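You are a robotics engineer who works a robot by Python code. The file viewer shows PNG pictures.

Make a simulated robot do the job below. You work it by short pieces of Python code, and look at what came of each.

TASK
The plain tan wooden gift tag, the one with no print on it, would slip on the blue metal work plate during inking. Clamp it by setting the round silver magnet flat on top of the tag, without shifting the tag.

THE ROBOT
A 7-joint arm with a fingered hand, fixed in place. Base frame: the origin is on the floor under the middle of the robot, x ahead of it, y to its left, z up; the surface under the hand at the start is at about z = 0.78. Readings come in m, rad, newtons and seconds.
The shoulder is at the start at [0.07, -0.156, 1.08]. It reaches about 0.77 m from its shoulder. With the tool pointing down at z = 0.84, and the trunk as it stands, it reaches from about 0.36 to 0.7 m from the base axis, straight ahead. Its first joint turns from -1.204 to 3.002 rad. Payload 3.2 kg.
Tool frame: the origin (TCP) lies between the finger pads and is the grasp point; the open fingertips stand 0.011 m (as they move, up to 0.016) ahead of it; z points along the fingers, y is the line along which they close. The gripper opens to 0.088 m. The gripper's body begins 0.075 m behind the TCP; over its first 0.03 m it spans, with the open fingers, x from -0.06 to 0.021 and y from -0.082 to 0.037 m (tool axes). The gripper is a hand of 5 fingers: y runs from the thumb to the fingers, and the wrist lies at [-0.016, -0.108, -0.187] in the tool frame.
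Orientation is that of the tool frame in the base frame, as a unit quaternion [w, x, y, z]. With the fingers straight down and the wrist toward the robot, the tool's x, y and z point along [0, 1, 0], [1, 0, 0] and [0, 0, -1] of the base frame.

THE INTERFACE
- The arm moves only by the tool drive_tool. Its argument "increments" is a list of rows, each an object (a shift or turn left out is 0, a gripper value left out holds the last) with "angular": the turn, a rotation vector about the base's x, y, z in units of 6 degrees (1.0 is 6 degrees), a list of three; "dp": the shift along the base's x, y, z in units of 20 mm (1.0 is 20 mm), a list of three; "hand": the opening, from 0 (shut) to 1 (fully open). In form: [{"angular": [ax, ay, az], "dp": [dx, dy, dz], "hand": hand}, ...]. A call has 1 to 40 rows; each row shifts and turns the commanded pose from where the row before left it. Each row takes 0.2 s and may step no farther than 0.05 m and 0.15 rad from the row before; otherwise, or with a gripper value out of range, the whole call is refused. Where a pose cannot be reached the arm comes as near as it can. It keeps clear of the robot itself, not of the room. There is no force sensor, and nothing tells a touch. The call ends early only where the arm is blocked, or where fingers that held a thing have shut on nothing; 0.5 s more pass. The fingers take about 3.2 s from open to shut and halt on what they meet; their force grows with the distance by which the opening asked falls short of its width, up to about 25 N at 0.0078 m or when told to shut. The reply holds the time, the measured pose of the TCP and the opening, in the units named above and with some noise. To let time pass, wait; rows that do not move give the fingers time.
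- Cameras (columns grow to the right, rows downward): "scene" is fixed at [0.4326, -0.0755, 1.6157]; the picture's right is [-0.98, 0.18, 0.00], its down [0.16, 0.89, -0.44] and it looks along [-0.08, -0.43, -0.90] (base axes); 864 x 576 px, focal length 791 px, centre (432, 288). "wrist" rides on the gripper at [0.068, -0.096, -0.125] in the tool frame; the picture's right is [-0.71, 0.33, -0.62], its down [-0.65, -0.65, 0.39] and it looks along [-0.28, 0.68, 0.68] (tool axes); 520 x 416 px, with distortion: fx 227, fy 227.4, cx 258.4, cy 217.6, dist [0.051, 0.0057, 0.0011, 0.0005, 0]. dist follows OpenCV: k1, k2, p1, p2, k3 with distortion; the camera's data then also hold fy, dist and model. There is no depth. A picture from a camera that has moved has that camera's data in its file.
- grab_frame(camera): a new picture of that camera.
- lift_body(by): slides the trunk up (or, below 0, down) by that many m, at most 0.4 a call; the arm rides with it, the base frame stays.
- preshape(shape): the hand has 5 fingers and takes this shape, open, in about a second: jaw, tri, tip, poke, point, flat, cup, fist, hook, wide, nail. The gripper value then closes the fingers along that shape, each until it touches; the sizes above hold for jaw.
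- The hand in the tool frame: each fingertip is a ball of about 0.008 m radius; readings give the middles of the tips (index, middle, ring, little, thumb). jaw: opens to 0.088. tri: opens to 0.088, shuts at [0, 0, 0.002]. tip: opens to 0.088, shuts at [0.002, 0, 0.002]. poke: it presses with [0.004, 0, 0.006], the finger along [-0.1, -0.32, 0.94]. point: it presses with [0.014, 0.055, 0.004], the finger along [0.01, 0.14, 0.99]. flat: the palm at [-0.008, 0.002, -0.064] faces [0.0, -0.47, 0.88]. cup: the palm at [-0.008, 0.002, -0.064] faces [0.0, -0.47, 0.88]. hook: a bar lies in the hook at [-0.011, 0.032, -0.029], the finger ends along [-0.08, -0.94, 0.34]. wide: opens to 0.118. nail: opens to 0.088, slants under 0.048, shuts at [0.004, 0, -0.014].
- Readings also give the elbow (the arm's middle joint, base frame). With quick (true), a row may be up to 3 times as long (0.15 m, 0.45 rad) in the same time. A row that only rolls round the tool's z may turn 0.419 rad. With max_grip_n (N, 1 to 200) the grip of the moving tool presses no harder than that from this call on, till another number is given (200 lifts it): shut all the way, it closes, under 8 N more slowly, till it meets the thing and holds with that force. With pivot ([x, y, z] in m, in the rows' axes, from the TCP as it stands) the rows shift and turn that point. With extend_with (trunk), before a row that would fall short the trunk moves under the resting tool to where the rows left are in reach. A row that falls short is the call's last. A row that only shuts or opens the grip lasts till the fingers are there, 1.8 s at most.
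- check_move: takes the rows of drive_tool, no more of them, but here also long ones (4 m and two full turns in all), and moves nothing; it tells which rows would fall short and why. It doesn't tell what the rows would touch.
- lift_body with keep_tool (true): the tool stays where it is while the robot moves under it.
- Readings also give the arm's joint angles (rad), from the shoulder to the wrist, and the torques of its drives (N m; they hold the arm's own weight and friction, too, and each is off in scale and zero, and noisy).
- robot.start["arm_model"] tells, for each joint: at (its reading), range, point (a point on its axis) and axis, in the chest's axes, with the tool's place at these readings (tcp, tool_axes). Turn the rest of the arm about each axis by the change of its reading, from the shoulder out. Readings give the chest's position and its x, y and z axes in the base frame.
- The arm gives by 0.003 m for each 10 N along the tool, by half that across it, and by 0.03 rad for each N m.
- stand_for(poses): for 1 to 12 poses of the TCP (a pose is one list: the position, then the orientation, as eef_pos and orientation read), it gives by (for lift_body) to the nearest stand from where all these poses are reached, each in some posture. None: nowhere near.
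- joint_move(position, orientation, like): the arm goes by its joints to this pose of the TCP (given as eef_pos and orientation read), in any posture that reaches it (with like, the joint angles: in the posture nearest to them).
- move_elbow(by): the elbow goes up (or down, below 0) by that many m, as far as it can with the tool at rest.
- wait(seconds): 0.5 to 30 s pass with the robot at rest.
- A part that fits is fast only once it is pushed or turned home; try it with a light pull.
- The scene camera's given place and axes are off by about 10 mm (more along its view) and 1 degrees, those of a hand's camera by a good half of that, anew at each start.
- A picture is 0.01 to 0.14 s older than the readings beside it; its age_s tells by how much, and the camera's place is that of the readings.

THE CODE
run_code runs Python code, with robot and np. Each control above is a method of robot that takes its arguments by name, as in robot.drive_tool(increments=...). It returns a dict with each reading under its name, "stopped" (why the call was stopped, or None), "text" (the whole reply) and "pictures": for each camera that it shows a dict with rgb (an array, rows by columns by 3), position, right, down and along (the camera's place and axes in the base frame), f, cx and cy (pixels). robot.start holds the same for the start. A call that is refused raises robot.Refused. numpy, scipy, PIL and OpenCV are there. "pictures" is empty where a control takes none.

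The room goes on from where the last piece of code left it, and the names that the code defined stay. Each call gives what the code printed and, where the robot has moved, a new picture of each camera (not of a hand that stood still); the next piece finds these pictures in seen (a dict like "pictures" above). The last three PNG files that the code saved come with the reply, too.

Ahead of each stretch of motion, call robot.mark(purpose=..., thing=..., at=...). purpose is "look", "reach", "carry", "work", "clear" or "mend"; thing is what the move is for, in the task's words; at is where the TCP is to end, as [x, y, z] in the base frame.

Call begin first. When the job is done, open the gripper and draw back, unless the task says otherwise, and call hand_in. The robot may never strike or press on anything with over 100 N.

Request:
begin()

```text
The code runs in /workdir/runs/start0.
clock: 0.0
eef_pos: [0.2643, -0.3696, 1.0318]
orientation: [-0.001, 0.707, 0.707, 0.0]
opening: 0.0879
shape: jaw
fingertips: [[0.0088, 0.05, -0.0006], [-0.01, 0.052, 0.003], [-0.0275, 0.0503, -0.001], [-0.0454, 0.0473, -0.0204], [0.0003, -0.0533, 0.0013]]
joint angles: [2.515, -0.375, -1.618, 2.297, -1.883, 1.503, 1.225]
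joint torques: [4.23, -2.21, -3.6, -5.15, 0.77, 0.26, 0.01]
elbow: [0.2123, -0.0905, 1.2772]
trunk travel left (down, up): [-0.705, 0.135]
chest position: [-0.001, -0.0006, 1.0795]
chest axes: [[1.0, 0.0002, -0.0001], [-0.0002, 1.0, 0.0013], [0.0001, -0.0013, 1.0]]
at 0 s; pictures: scene, wrist
```

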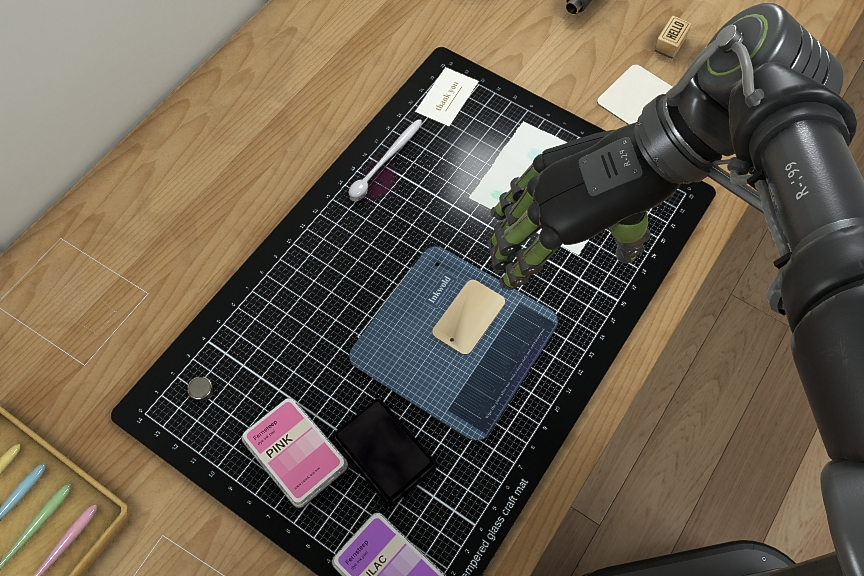

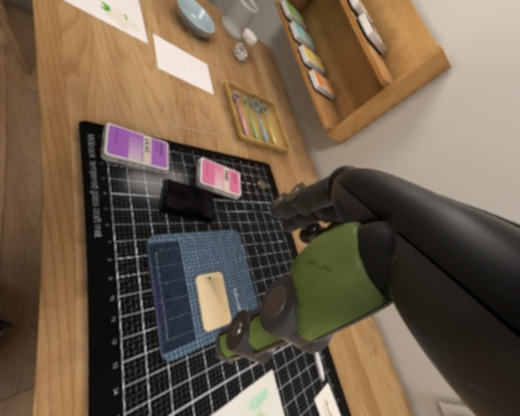

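```python
import cv2, json
from PIL import Image
s=robot.start
for k,v in s.items():
    if k!='pictures': print(k, v)
P=s['pictures']
for c,p in P.items():
    print(c,{k:v for k,v in p.items() if k!='rgb'})
def crop(p,x0,y0,x1,y1,sc,name):
    im=Image.fromarray(p['rgb'] if isinstance(p,dict) else p).crop((x0,y0,x1,y1)).resize(((x1-x0)*sc,(y1-y0)*sc),Image.BICUBIC); im.save(name)
crop(P['scene'],170,360,230,420,14,'a.png')
crop(P['scene'],340,235,570,450,4,'b.png')
crop(P['wrist'],130,140,330,380,4,'c.png')
```

```text
stopped None
text clock: 0.0
eef_pos: [0.2643, -0.3696, 1.0318]
orientation: [-0.001, 0.707, 0.707, 0.0]
opening: 0.0879
shape: jaw
fingertips: [[0.0088, 0.05, -0.0006], [-0.01, 0.052, 0.003], [-0.0275, 0.0503, -0.001], [-0.0454, 0.0473, -0.0204], [0.0003, -0.0533, 0.0013]]
joint angles: [2.515, -0.375, -1.618, 2.297, -1.883, 1.503, 1.225]
joint torques: [4.23, -2.21, -3.6, -5.15, 0.77, 0.26, 0.01]
elbow: [0.2123, -0.0905, 1.2772]
trunk travel left (down, up): [-0.705, 0.135]
chest position: [-0.001, -0.0006, 1.0795]
chest axes: [[1.0, 0.0002, -0.0001], [-0.0002, 1.0, 0.0013], [0.0001, -0.0013, 1.0]]
clock 0.0
eef_pos [0.2643, -0.3696, 1.0318]
orientation [-0.001, 0.707, 0.707, 0.0]
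opening 0.0879
shape jaw
fingertips [[0.0088, 0.05, -0.0006], [-0.01, 0.052, 0.003], [-0.0275, 0.0503, -0.001], [-0.0454, 0.0473, -0.0204], [0.0003, -0.0533, 0.0013]]
joint angles [2.515, -0.375, -1.618, 2.297, -1.883, 1.503, 1.225]
joint torques [4.23, -2.21, -3.6, -5.15, 0.77, 0.26, 0.01]
elbow [0.2123, -0.0905, 1.2772]
trunk travel left (down, up) [-0.705, 0.135]
chest position [-0.001, -0.0006, 1.0795]
chest axes [[1.0, 0.0002, -0.0001], [-0.0002, 1.0, 0.0013], [0.0001, -0.0013, 1.0]]
arm_model {'at': [2.51519, -0.37612, -1.61775, 2.29598, -1.88304, 1.50343, 1.22522], 'range': [[-1.15192, 2.96706], [-0.40143, 2.56563], [-2.56563, 2.56563], [0.03491, 2.51327], [-2.86234, 2.86234], [-2.00713, 2.00713], [-3.00197, 3.00197]], 'point': [[0.0699, -0.0887, 0.0004], [0.0699, -0.1544, 0.0005], [0.1105, -0.1269, 0.0566], [0.2103, -0.089, 0.1968], [0.2029, -0.1895, 0.194], [0.1558, -0.3827, 0.1414], [0.1889, -0.3827, 0.0974]], 'axis': [[0.0, -1.0, 0.0013], [0.8102, -0.0007, -0.5861], [0.5451, 0.3682, 0.7532], [0.8194, -0.0444, -0.5714], [-0.2292, -0.9392, -0.2557], [0.7516, -0.3376, 0.5666], [0.6016, -0.0011, -0.7988]], 'slides': [False, False, False, False, False, False, False], 'tcp': [0.2635, -0.3667, -0.0455], 'tool_axes': [[-0.0003, 1.0, -0.0016], [1.0, 0.0003, -0.0002], [-0.0002, -0.0016, -1.0]]}
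scene {'position': array([ 0.4326, -0.0755,  1.6157]), 'right': array([-0.9833,  0.1822,  0.    ]), 'down': array([ 0.164 ,  0.885 , -0.4358]), 'along': array([-0.0794, -0.4285, -0.9   ]), 'f': 791.3, 'cx': 432.0, 'cy': 288.0, 'age_s': 0.023}
wrist {'position': array([ 0.1683, -0.3016,  1.1556]), 'right': array([ 0.3319, -0.7072,  0.6244]), 'down': array([-0.653 , -0.6498, -0.389 ]), 'along': array([ 0.6807, -0.2787, -0.6774]), 'f': 227.0, 'cx': 258.4, 'cy': 217.6, 'fy': 227.4, 'dist': array([0.051 , 0.0057, 0.0011, 0.0005, 0.    ]), 'model': 'radial', 'age_s': 0.035}
at 0 s; pictures: a.png, b.png, c.png
```

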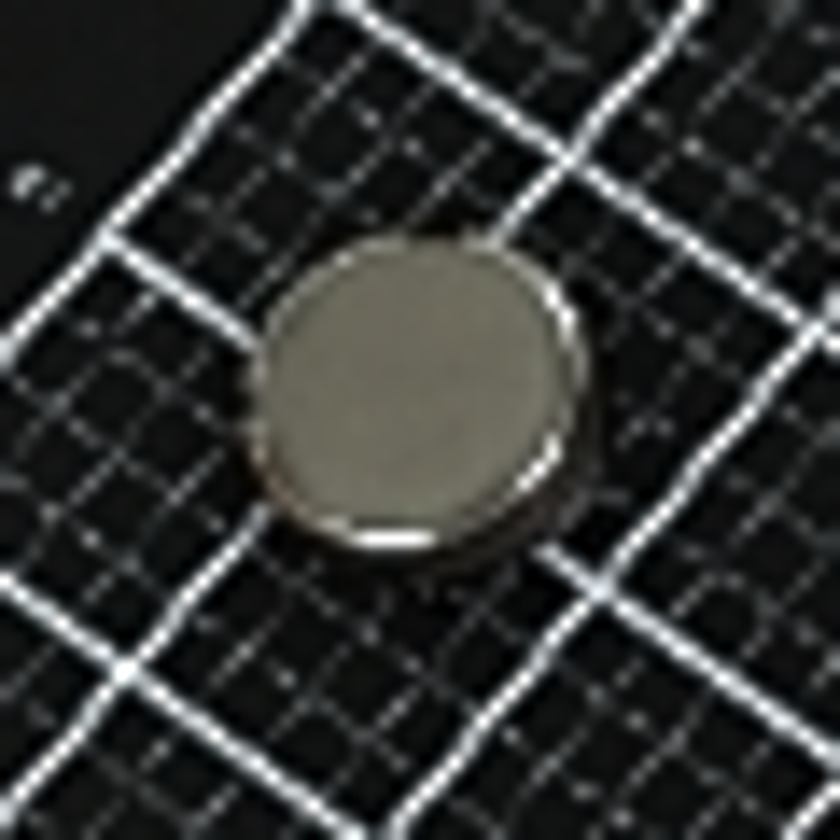

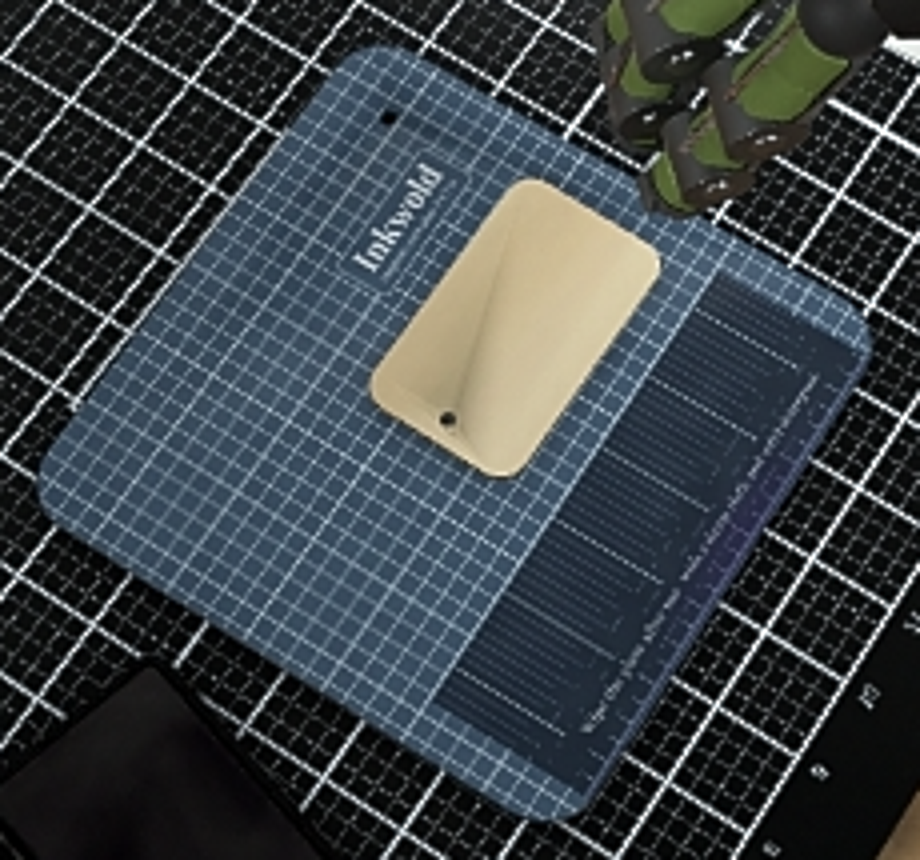

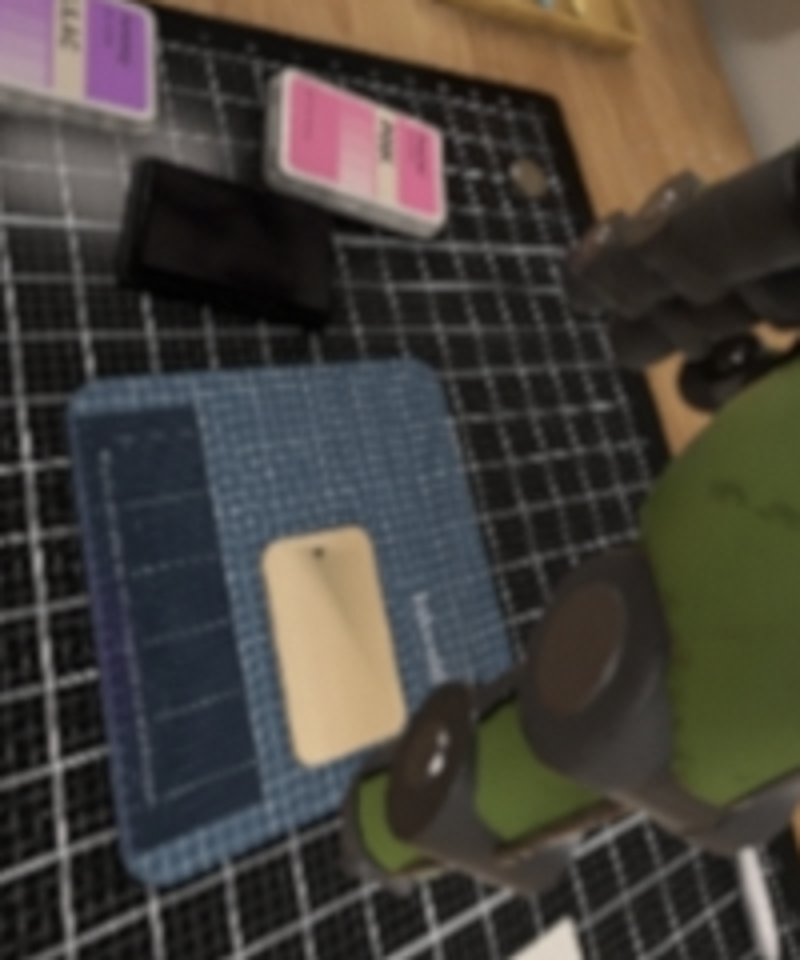

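```python
from scipy.spatial.transform import Rotation as Rot
from scipy.optimize import least_squares
def Kd(p):
    return np.array([[p['f'],0,p['cx']],[0,p.get('fy',p['f']),p['cy']],[0,0,1.]]), np.array(p.get('dist',np.zeros(5)),float)
def Rc(p): 
    M=np.array([p['right'],p['down'],p['along']]).T
    u,_,vt=np.linalg.svd(M); return u@vt
def ray(p,uv):
    K,d=Kd(p); n=cv2.undistortPoints(np.array([[uv]],float),K,d)[0,0]
    v=Rc(p)@np.array([n[0],n[1],1]); return np.array(p['position']),v/np.linalg.norm(v)
def onz(p,uv,z):
    o,v=ray(p,uv); return o+v*(z-o[2])/v[2]
def proj(p,X):
    K,d=Kd(p); Xc=(np.atleast_2d(X)-p['position'])@Rc(p)
    return cv2.projectPoints(Xc,np.zeros(3),np.zeros(3),K,d)[0][:,0]
def tri(rs):
    A=np.zeros((3,3));b=np.zeros(3)
    for o,v in rs:
        M=np.eye(3)-np.outer(v,v);A+=M;b+=M@o
    X=np.linalg.solve(A,b); return X,[np.linalg.norm(np.cross(X-o,v)) for o,v in rs]
np.set_printoptions(precision=4,suppress=True)
S0,W0=P['scene'],P['wrist']
pairs={'mag':((170+418/14-.5,360+392/14-.5),(130+529/4-.5,140+177/4-.5)),
'hole':((340+448/4-.5,235+419/4-.5),(130+319/4-.5,140+552/4-.5)),
'tagc':((340+515/4-.5,235+328/4-.5),(130+333/4-.5,140+640/4-.5))}
for k,(a,b) in pairs.items():
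    print(k,tri([ray(S0,a),ray(W0,b)]),onz(S0,a,.785),onz(W0,b,.785))
for uv in [(170+250/14,360+400/14),(170+588/14,360+380/14),(110,415),(441,45),(717,187)]:
    print(uv,onz(S0,uv,.785))
G=[robot.grab_frame(camera='scene') for i in range(6)]
print(G[0].keys())
Sav=np.mean([g['pictures']['scene']['rgb'] for g in G],0).astype(np.uint8)
G2=[robot.grab_frame(camera='wrist') for i in range(6)]
Wav=np.mean([g['pictures']['wrist']['rgb'] for g in G2],0).astype(np.uint8)
for g in G2: print({k:v for k,v in g['pictures']['wrist'].items() if k in('position','along','right')})
crop(Sav,0,0,864,576,2,'a.png'); crop(Wav,0,0,520,416,3,'b.png')
crop((255*(Sav/255.)**.5).astype(np.uint8),170,360,230,420,14,'c.png')
```

```text
mag (array([ 0.6336, -0.4071,  0.7886]), [np.float64(0.009750819293165508), np.float64(0.00975081929316542)]) [ 0.633  -0.3981  0.785 ] [ 0.6436 -0.4184  0.785 ]
hole (array([ 0.3489, -0.4167,  0.7744]), [np.float64(0.008271193066016373), np.float64(0.008271193066016383)]) [ 0.3494 -0.4037  0.785 ] [ 0.3462 -0.4219  0.785 ]
tagc (array([ 0.3231, -0.4438,  0.7696]), [np.float64(0.008789092700717647), np.float64(0.008789092700717573)]) [ 0.3251 -0.4277  0.785 ] [ 0.3187 -0.4472  0.785 ]
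(187.85714285714286, 388.57142857142856) [ 0.6455 -0.3991  0.785 ]
(212.0, 387.14285714285717) [ 0.6193 -0.396   0.785 ]
(110, 415) [ 0.7298 -0.3843  0.785 ]
(441, 45) [ 0.2798 -0.8325  0.785 ]
(717, 187) [-0.0145 -0.5436  0.785 ]
dict_keys(['stopped', 'text', 'taken', 'pictures'])
{'position': array([ 0.1683, -0.3016,  1.1556]), 'right': array([ 0.3319, -0.7072,  0.6244]), 'along': array([ 0.6807, -0.2787, -0.6774])}
{'position': array([ 0.1683, -0.3016,  1.1556]), 'right': array([ 0.3319, -0.7072,  0.6244]), 'along': array([ 0.6807, -0.2787, -0.6774])}
{'position': array([ 0.1683, -0.3016,  1.1556]), 'right': array([ 0.3319, -0.7072,  0.6244]), 'along': array([ 0.6807, -0.2787, -0.6774])}
{'position': array([ 0.1683, -0.3016,  1.1556]), 'right': array([ 0.3319, -0.7072,  0.6244]), 'along': array([ 0.6807, -0.2787, -0.6774])}
{'position': array([ 0.1683, -0.3016,  1.1556]), 'right': array([ 0.3319, -0.7072,  0.6244]), 'along': array([ 0.6807, -0.2787, -0.6774])}
{'position': array([ 0.1683, -0.3016,  1.1556]), 'right': array([ 0.3319, -0.7072,  0.6244]), 'along': array([ 0.6807, -0.2787, -0.6774])}
at 0 s; pictures: a.png, b.png, c.png
```

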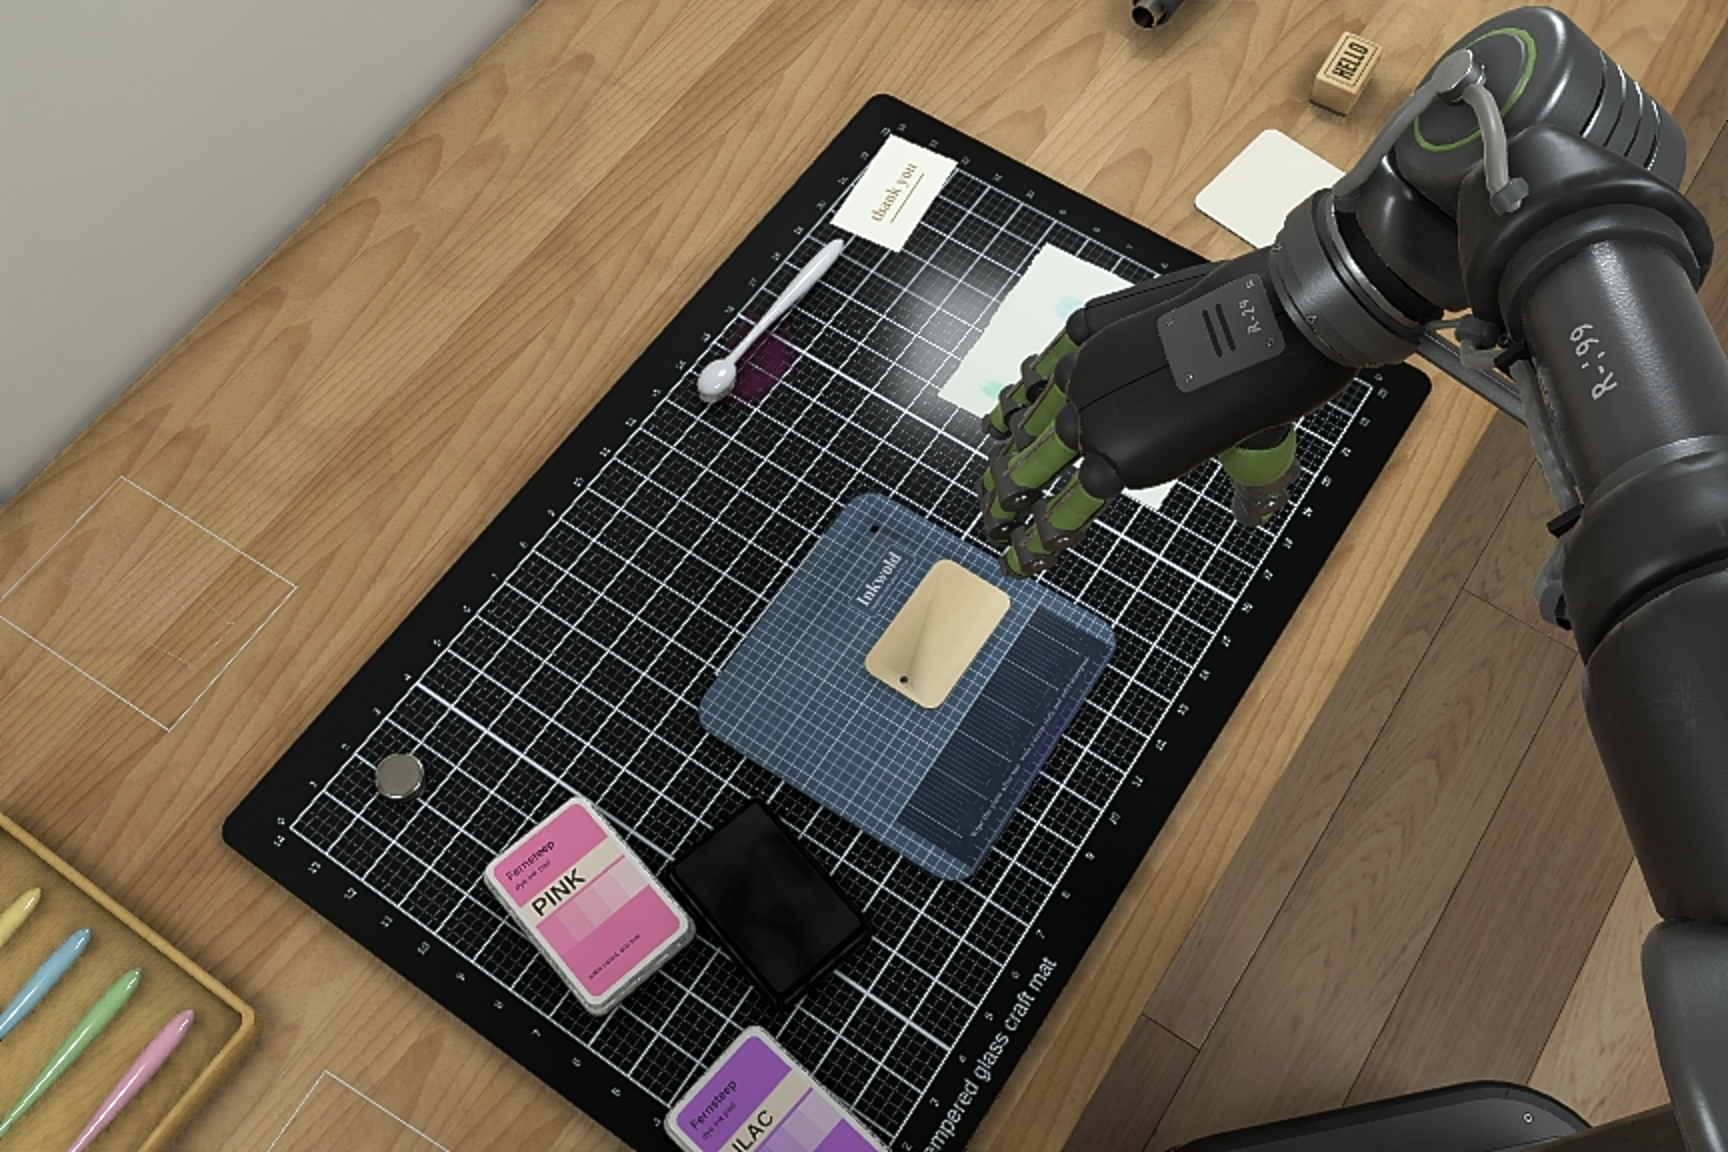

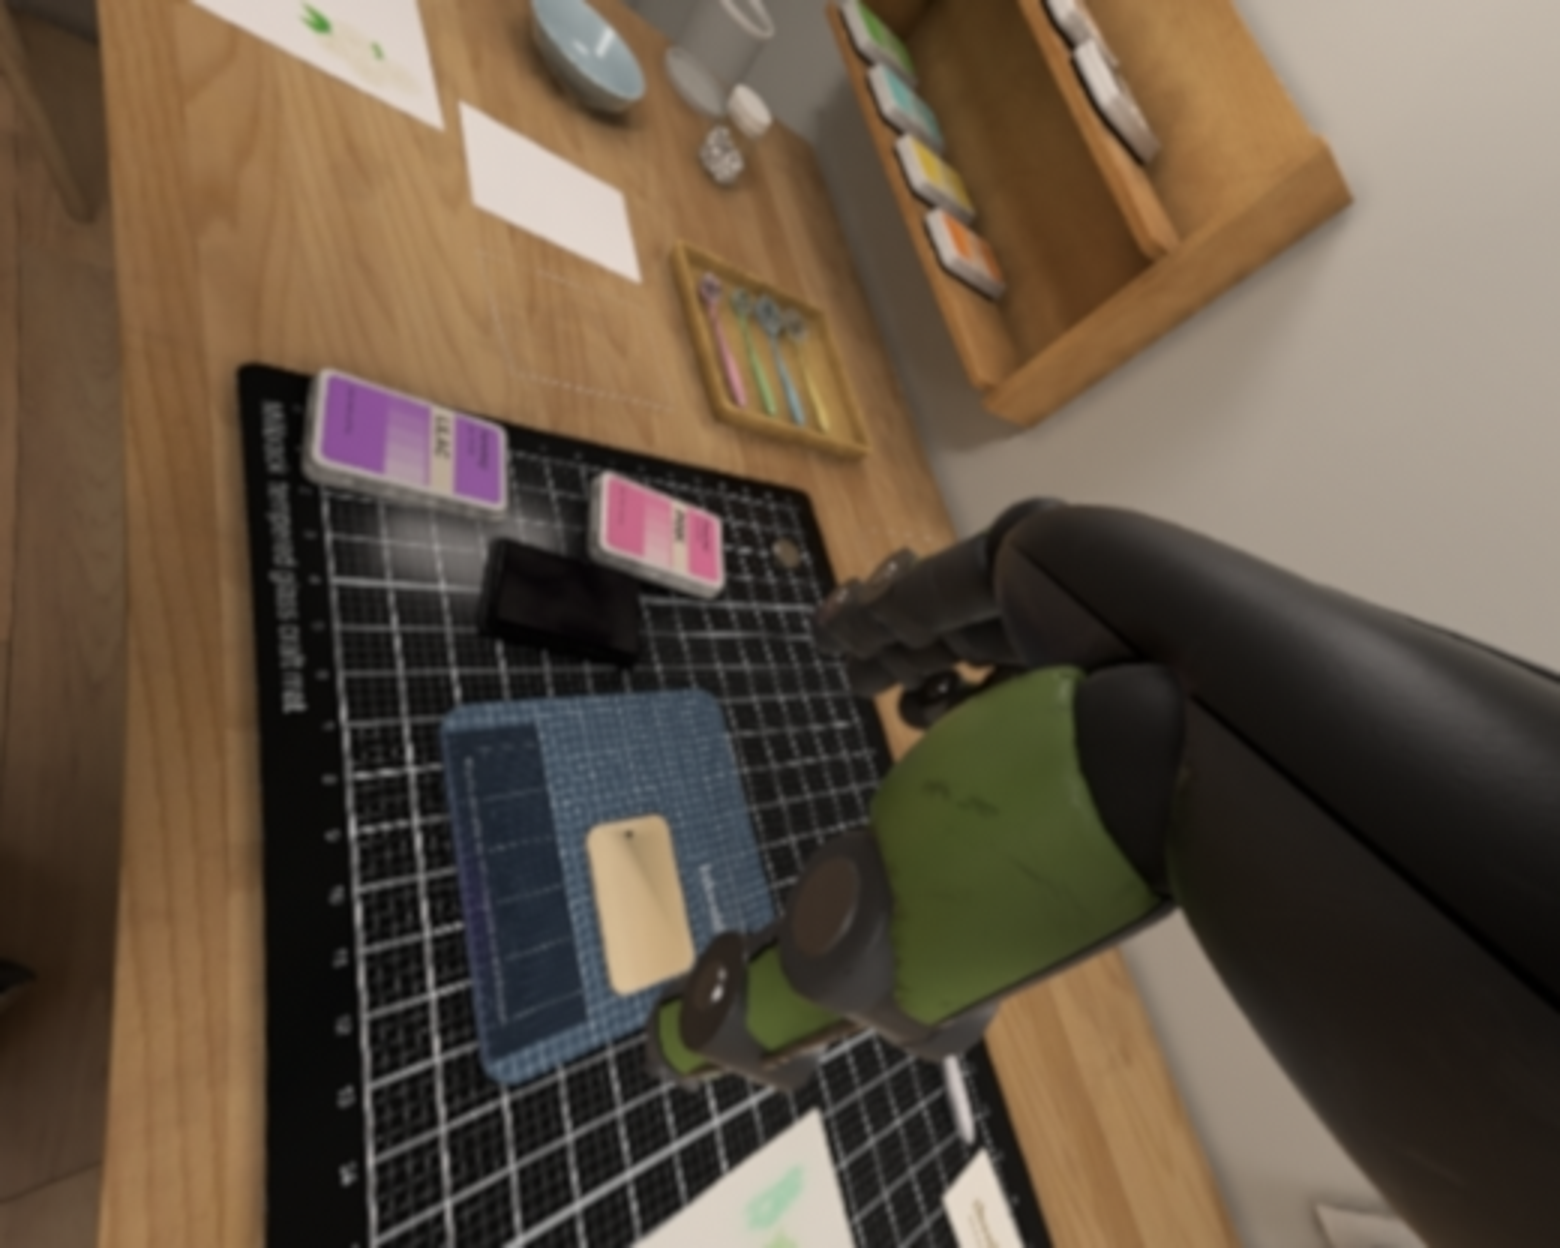

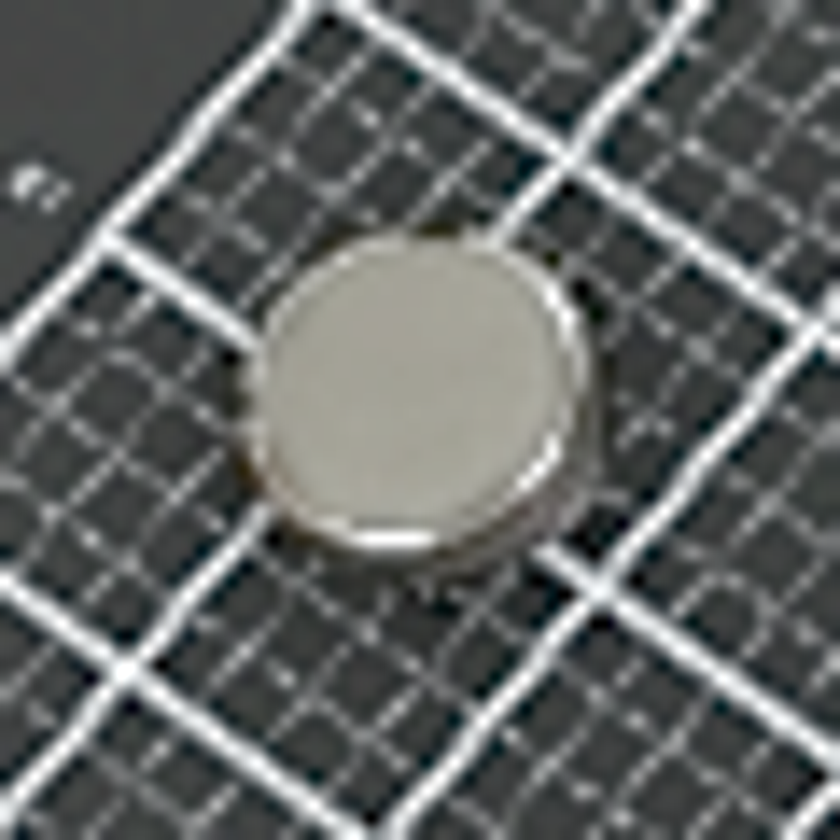

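```python
def rect(p,img,z,x0,x1,y0,y1,res):
    xs=np.arange(x0,x1,res); ys=np.arange(y1,y0,-res)
    X,Y=np.meshgrid(xs,ys); pts=np.stack([X.ravel(),Y.ravel(),np.full(X.size,z)],1)
    uv=fproj(np.array(p['position']),Rc(p),p,pts).astype(np.float32).reshape(X.shape+(2,))
    return cv2.remap(img,uv[...,0],uv[...,1],cv2.INTER_CUBIC)
def fproj(o,R,p,X):
    Xc=(np.atleast_2d(X)-o)@R; zc=np.maximum(Xc[:,2],1e-3); x=Xc[:,0]/zc; y=Xc[:,1]/zc
    K,d=Kd(p); r2=x*x+y*y; f=1+d[0]*r2+d[1]*r2*r2
    xd=x*f+2*d[2]*x*y+d[3]*(r2+2*x*x); yd=y*f+d[2]*(r2+2*y*y)+2*d[3]*x*y
    return np.stack([K[0,0]*xd+K[0,2],K[1,1]*yd+K[1,2]],1)
Image.fromarray(rect(S0,Sav,.78,-.05,.8,-.87,-.02,.0007)).save('a.png')
Image.fromarray(rect(W0,Wav,.78,-.05,.8,-.87,-.02,.0007)).save('b.png')
```

```text
at 0 s; pictures: a.png, b.png
```

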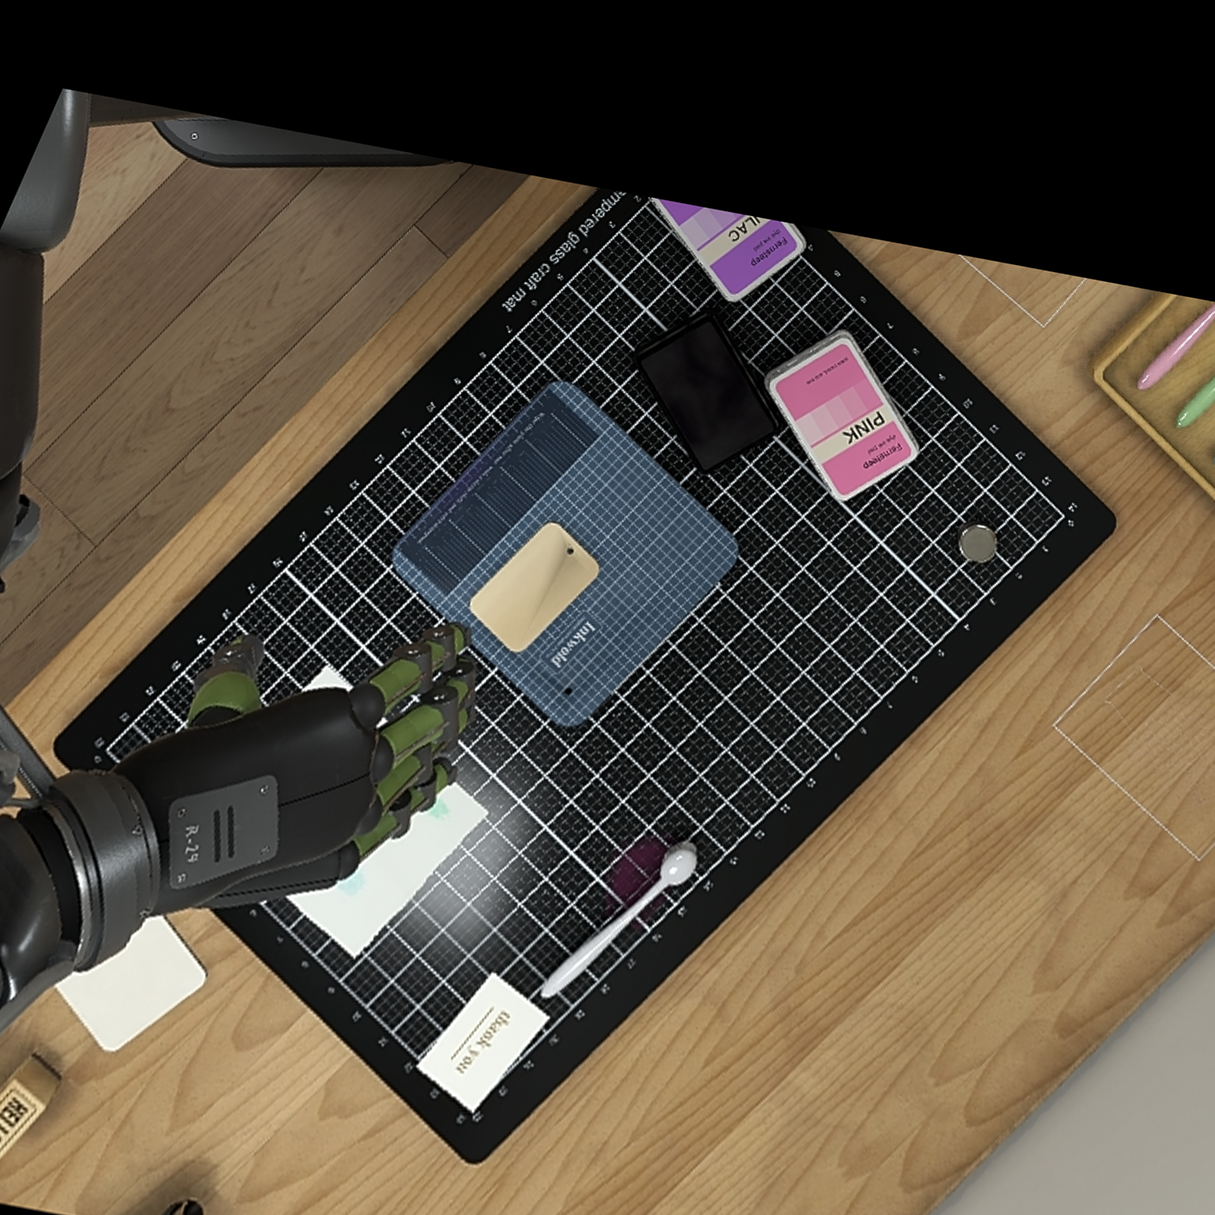

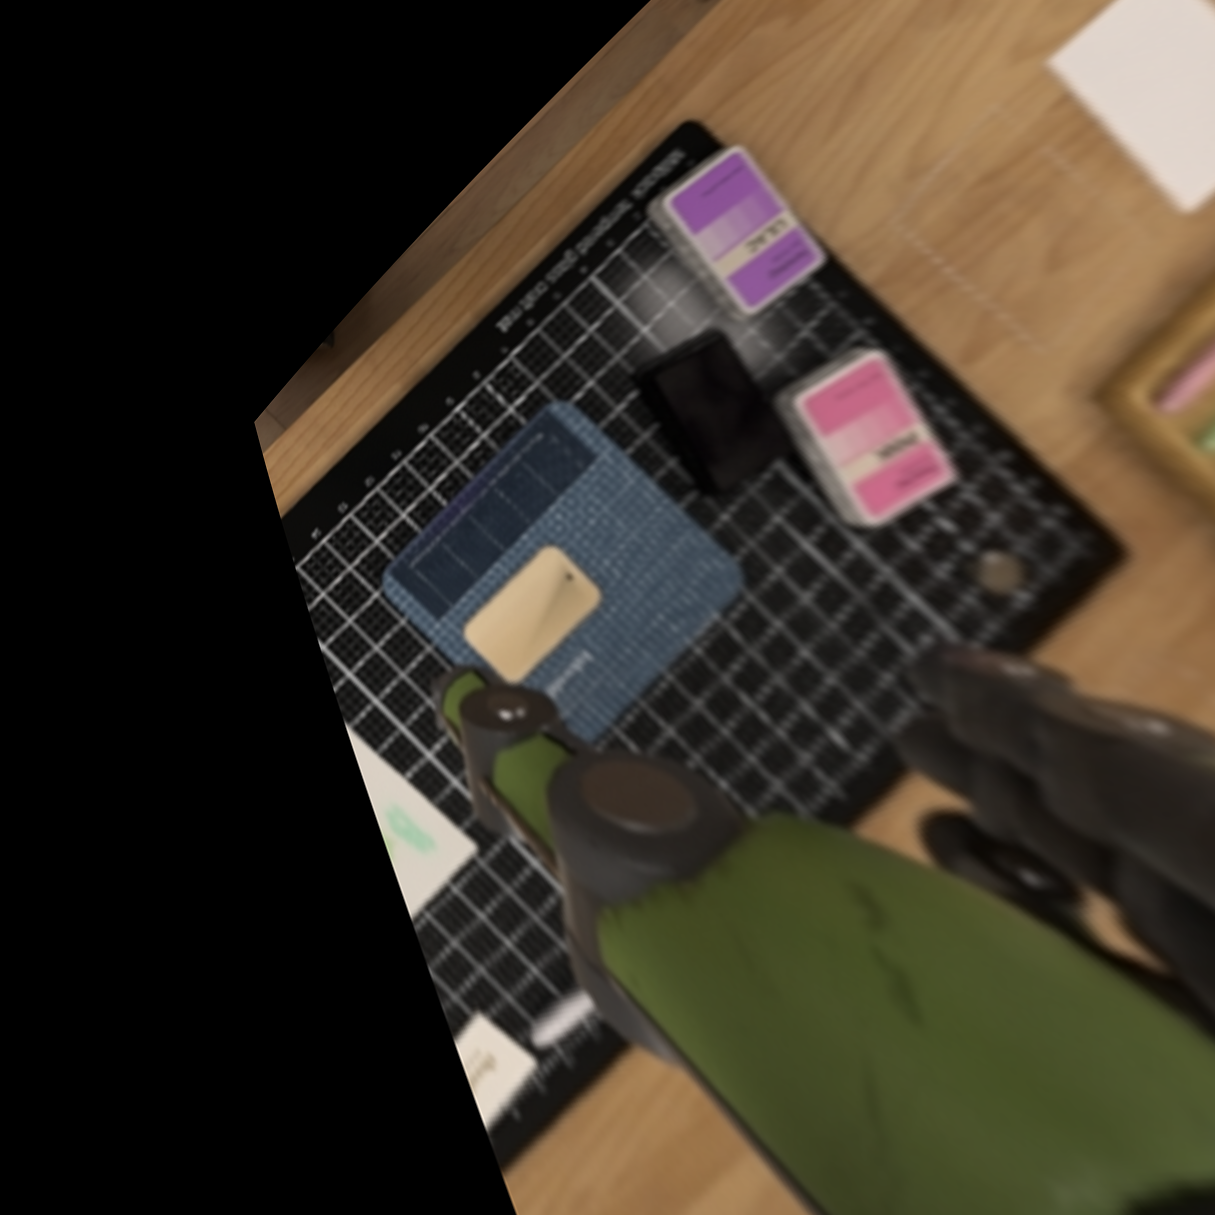

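```python
from scipy import ndimage as ndi
g=0.0254
def matT(m):  # x,y,z,yaw
    return Rot.from_euler('z',m[3]).as_matrix(),np.array(m[:3])
m0=np.array([-.05+1063*.0007,-.02-516*.0007,.78,np.radians(135.5)])
def cam_in_mat(p,m):
    R,t=matT(m); return R.T@(np.array(p['position'])-t),R.T@Rc(p)
N=40
def rectm(p,img,o,R,z=0):
    a=np.arange(-2*N,16*N)*g/N; b=np.arange(-2*N,25*N)*g/N
    A,B=np.meshgrid(a,b); pts=np.stack([A.ravel(),B.ravel(),np.full(A.size,z)],1)
    uv=fproj(o,R,p,pts).astype(np.float32).reshape(A.shape+(2,))
    return cv2.remap(img,uv[...,0],uv[...,1],cv2.INTER_CUBIC)
def detect(p,img,o,R,win=10,thr=.6,sig=1.6):
    r=rectm(p,img,o,R).astype(np.float32).min(2)
    h=14; t=np.arange(-h,h+1); l=np.exp(-t**2/2/sig**2); T=np.maximum(l[:,None],l[None,:]).astype(np.float32)
    C=cv2.matchTemplate(r,T,cv2.TM_CCOEFF_NORMED)
    Xs=[];uv=[]
    for i in range(1,14):
        for j in range(1,23):
            if j in(4,15): continue
            cx=(i+2)*N-h; cy=(j+2)*N-h
            w=C[cy-win:cy+win+1,cx-win:cx+win+1]; y,x=np.unravel_index(w.argmax(),w.shape)
            if w.max()<thr or min(x,y)==0 or max(x,y)==2*win: continue
            dx=.5*(w[y,x-1]-w[y,x+1])/(w[y,x-1]-2*w[y,x]+w[y,x+1]); dy=.5*(w[y-1,x]-w[y+1,x])/(w[y-1,x]-2*w[y,x]+w[y+1,x])
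            Xs.append([i*g,j*g,0]); uv.append(fproj(o,R,p,[i*g+(x+dx-win)*g/N,j*g+(y+dy-win)*g/N,0])[0])
    return np.array(Xs),np.array(uv)
def pnp(p,X,uv,o,R):
    f=lambda q:(fproj(o+q[:3],Rot.from_rotvec(q[3:]).as_matrix()@R,p,X)-uv).ravel()
    r=least_squares(f,np.zeros(6),loss='cauchy',f_scale=.5,x_scale=.01); q=r.x
    e=np.linalg.norm(f(q).reshape(-1,2),axis=1)
    return o+q[:3],Rot.from_rotvec(q[3:]).as_matrix()@R,e
def fitgrid(p,img,o,R,sig=1.6):
    for win in (14,8,5):
        X,uv=detect(p,img,o,R,win,sig=sig); o,R,e=pnp(p,X,uv,o,R)
    k=e<.8; print(len(X),k.sum(),np.median(e))
    return dict(p=p,o=o,R=R,X=X[k],uv=uv[k],img=img)
FS=fitgrid(S0,Sav,*cam_in_mat(S0,m0))
mw=m0+np.array([0.002,-.017,.008,0])
FW0=fitgrid(W0,Wav,*cam_in_mat(W0,mw),sig=2.2)
def implied(F):
    p=F['p']; Rm=Rc(p)@F['R'].T; return np.array(p['position'])-Rm@F['o'],Rot.from_matrix(Rm).as_euler('zyx',degrees=True),F['o']
print(implied(FS));print(implied(FW0))
Image.fromarray(np.hstack([rectm(S0,Sav,FS['o'],FS['R'])[::-1],rectm(W0,Wav,FW0['o'],FW0['R'])[::-1]])).save('a.png')
```

```text
120 120 0.03291074526987192
26 14 0.663164036403129
(array([ 0.6903, -0.3762,  0.7931]), array([135.3652,  -0.6025,   0.4829]), array([ 0.3934, -0.044 ,  0.8227]))
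(array([ 0.6915, -0.4012,  0.7801]), array([135.8012,   1.6598,   1.9902]), array([0.4611, 0.2913, 0.3565]))
at 0 s; pictures: a.png
```

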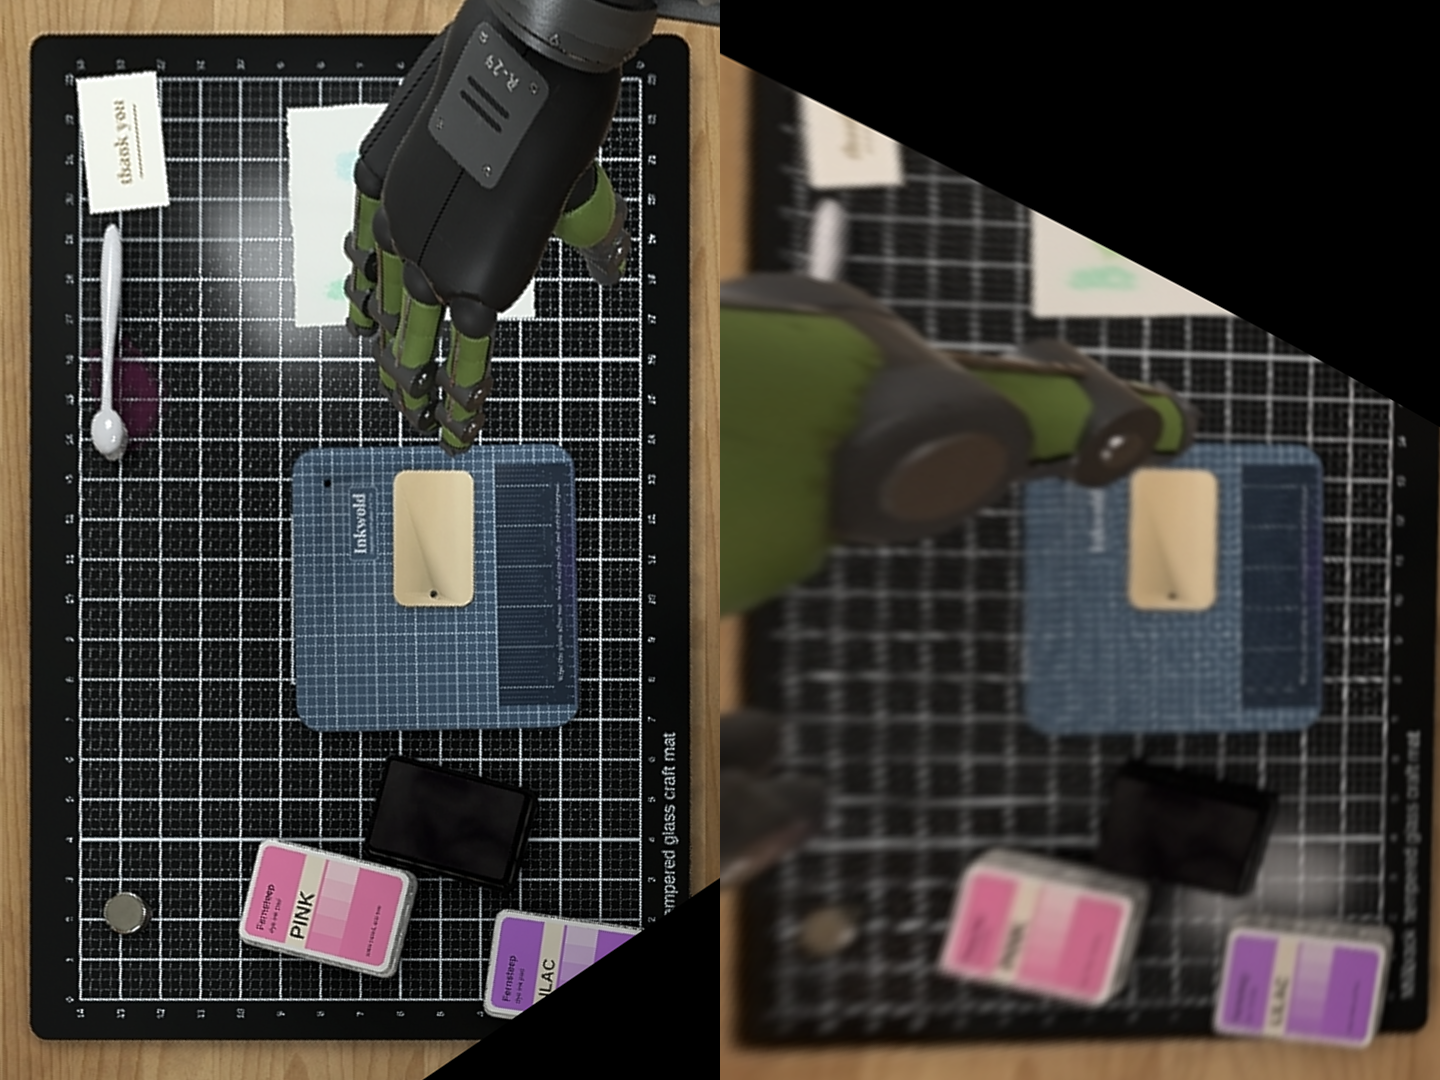

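```python
def r2uv(p,px): return proj(p,np.array([-.05+px[0]*.0007,-.02-px[1]*.0007,.78]))[0]
def mray(F,uv):
    K,d=Kd(F['p']); n=cv2.undistortPoints(np.array([[uv]],float),K,d)[0,0]
    v=F['R']@np.array([n[0],n[1],1]); return F['o'],v/np.linalg.norm(v)
def monz(F,uv,z=0):
    o,v=mray(F,uv); return o+v*(z-o[2])/v[2]
prs=[((597,262),(594,279)),((488,811),(477,848)),((495,972),(480,1012)),((549,1021),(537,1064)),((570,551),(569,577)),((739,551),(745,580)),((1116,523),(1128,552)),((392,553),(383,584))]
X=np.array([monz(FS,r2uv(S0,a)) for a,b in prs]); uv=np.array([r2uv(W0,b) for a,b in prs])
o,R,e=pnp(W0,X,uv,*cam_in_mat(W0,mw)); print(e)
FW0=fitgrid(W0,Wav,o,R,sig=2.2)
print(implied(FS));print(implied(FW0))
Image.fromarray(np.hstack([rectm(S0,Sav,FS['o'],FS['R'])[::-1],rectm(W0,Wav,FW0['o'],FW0['R'])[::-1]])).save('a.png')
for k,(a,b) in pairs.items(): print(k,tri([mray(FS,a),mray(FW0,b)]))
```

```text
[4.0516 0.0354 0.5296 0.3259 0.481  0.6211 0.4018 2.7164]
87 85 0.14246045997125853
(array([ 0.6903, -0.3762,  0.7931]), array([135.3652,  -0.6025,   0.4829]), array([ 0.3934, -0.044 ,  0.8227]))
(array([ 0.6788, -0.3977,  0.7971]), array([134.7006,  -0.4646,  -0.2046]), array([0.4244, 0.294 , 0.363 ]))
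mag (array([0.0329, 0.0538, 0.0089]), [np.float64(0.00023834705625470966), np.float64(0.00023834705625467586)])
hole (array([0.2256, 0.2552, 0.0063]), [np.float64(8.917688677961659e-05), np.float64(8.917688677959729e-05)])
tagc (array([0.2249, 0.2908, 0.0025]), [np.float64(0.00011235606687165797), np.float64(0.00011235606687150639)])
at 0 s; pictures: a.png
```

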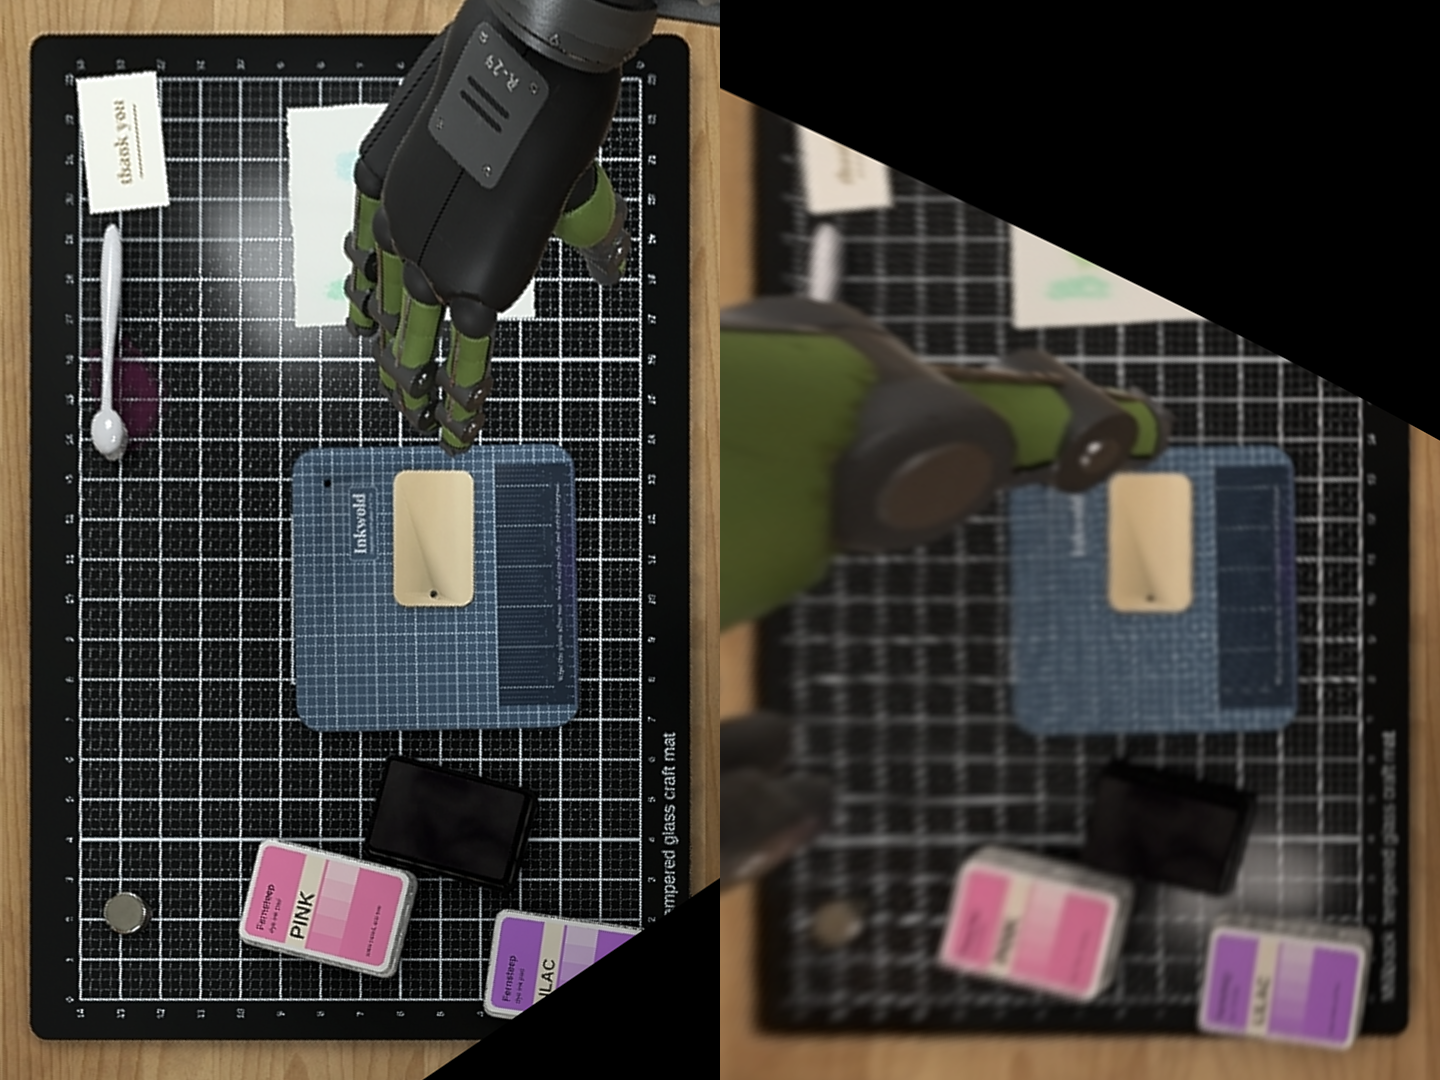

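```python
from PIL import ImageDraw
def overlay(F,img,box,sc,curves,gam=1):
    x0,y0,x1,y1=box
    im=Image.fromarray((255*(img/255.)**gam).astype(np.uint8)).crop(box).resize(((x1-x0)*sc,(y1-y0)*sc),Image.BICUBIC); d=ImageDraw.Draw(im)
    for pts,col in curves:
        uv=(fproj(F['o'],F['R'],F['p'],pts)+.5-[x0,y0])*sc
        for u in uv: d.ellipse([u[0]-1,u[1]-1,u[0]+1,u[1]+1],fill=col)
    return im
th=np.linspace(0,2*np.pi,60,endpoint=False)
def circ(c,r,z): return np.stack([c[0]+r*np.cos(th),c[1]+r*np.sin(th),np.full(len(th),z)],1)
G=[robot.grab_frame(camera='scene') for i in range(16)]
Sav2=np.mean([g_['pictures']['scene']['rgb'] for g_ in G],0)
ims=[]
for h in (.006,.008,.010):
    c=monz(FS,pairs['mag'][0],h-.0005); print(c)
    ims.append(np.array(overlay(FS,Sav2,(180,369,220,409),14,[(circ(c,.0125,h-.0005),'red'),(circ(c,.0125,0.0005),'lime')],.55)))
Image.fromarray(np.hstack(ims)).save('a.png')
```

```text
[0.0311 0.0544 0.0055]
[0.032  0.0541 0.0075]
[0.0329 0.0539 0.0095]
at 0 s; pictures: a.png
```

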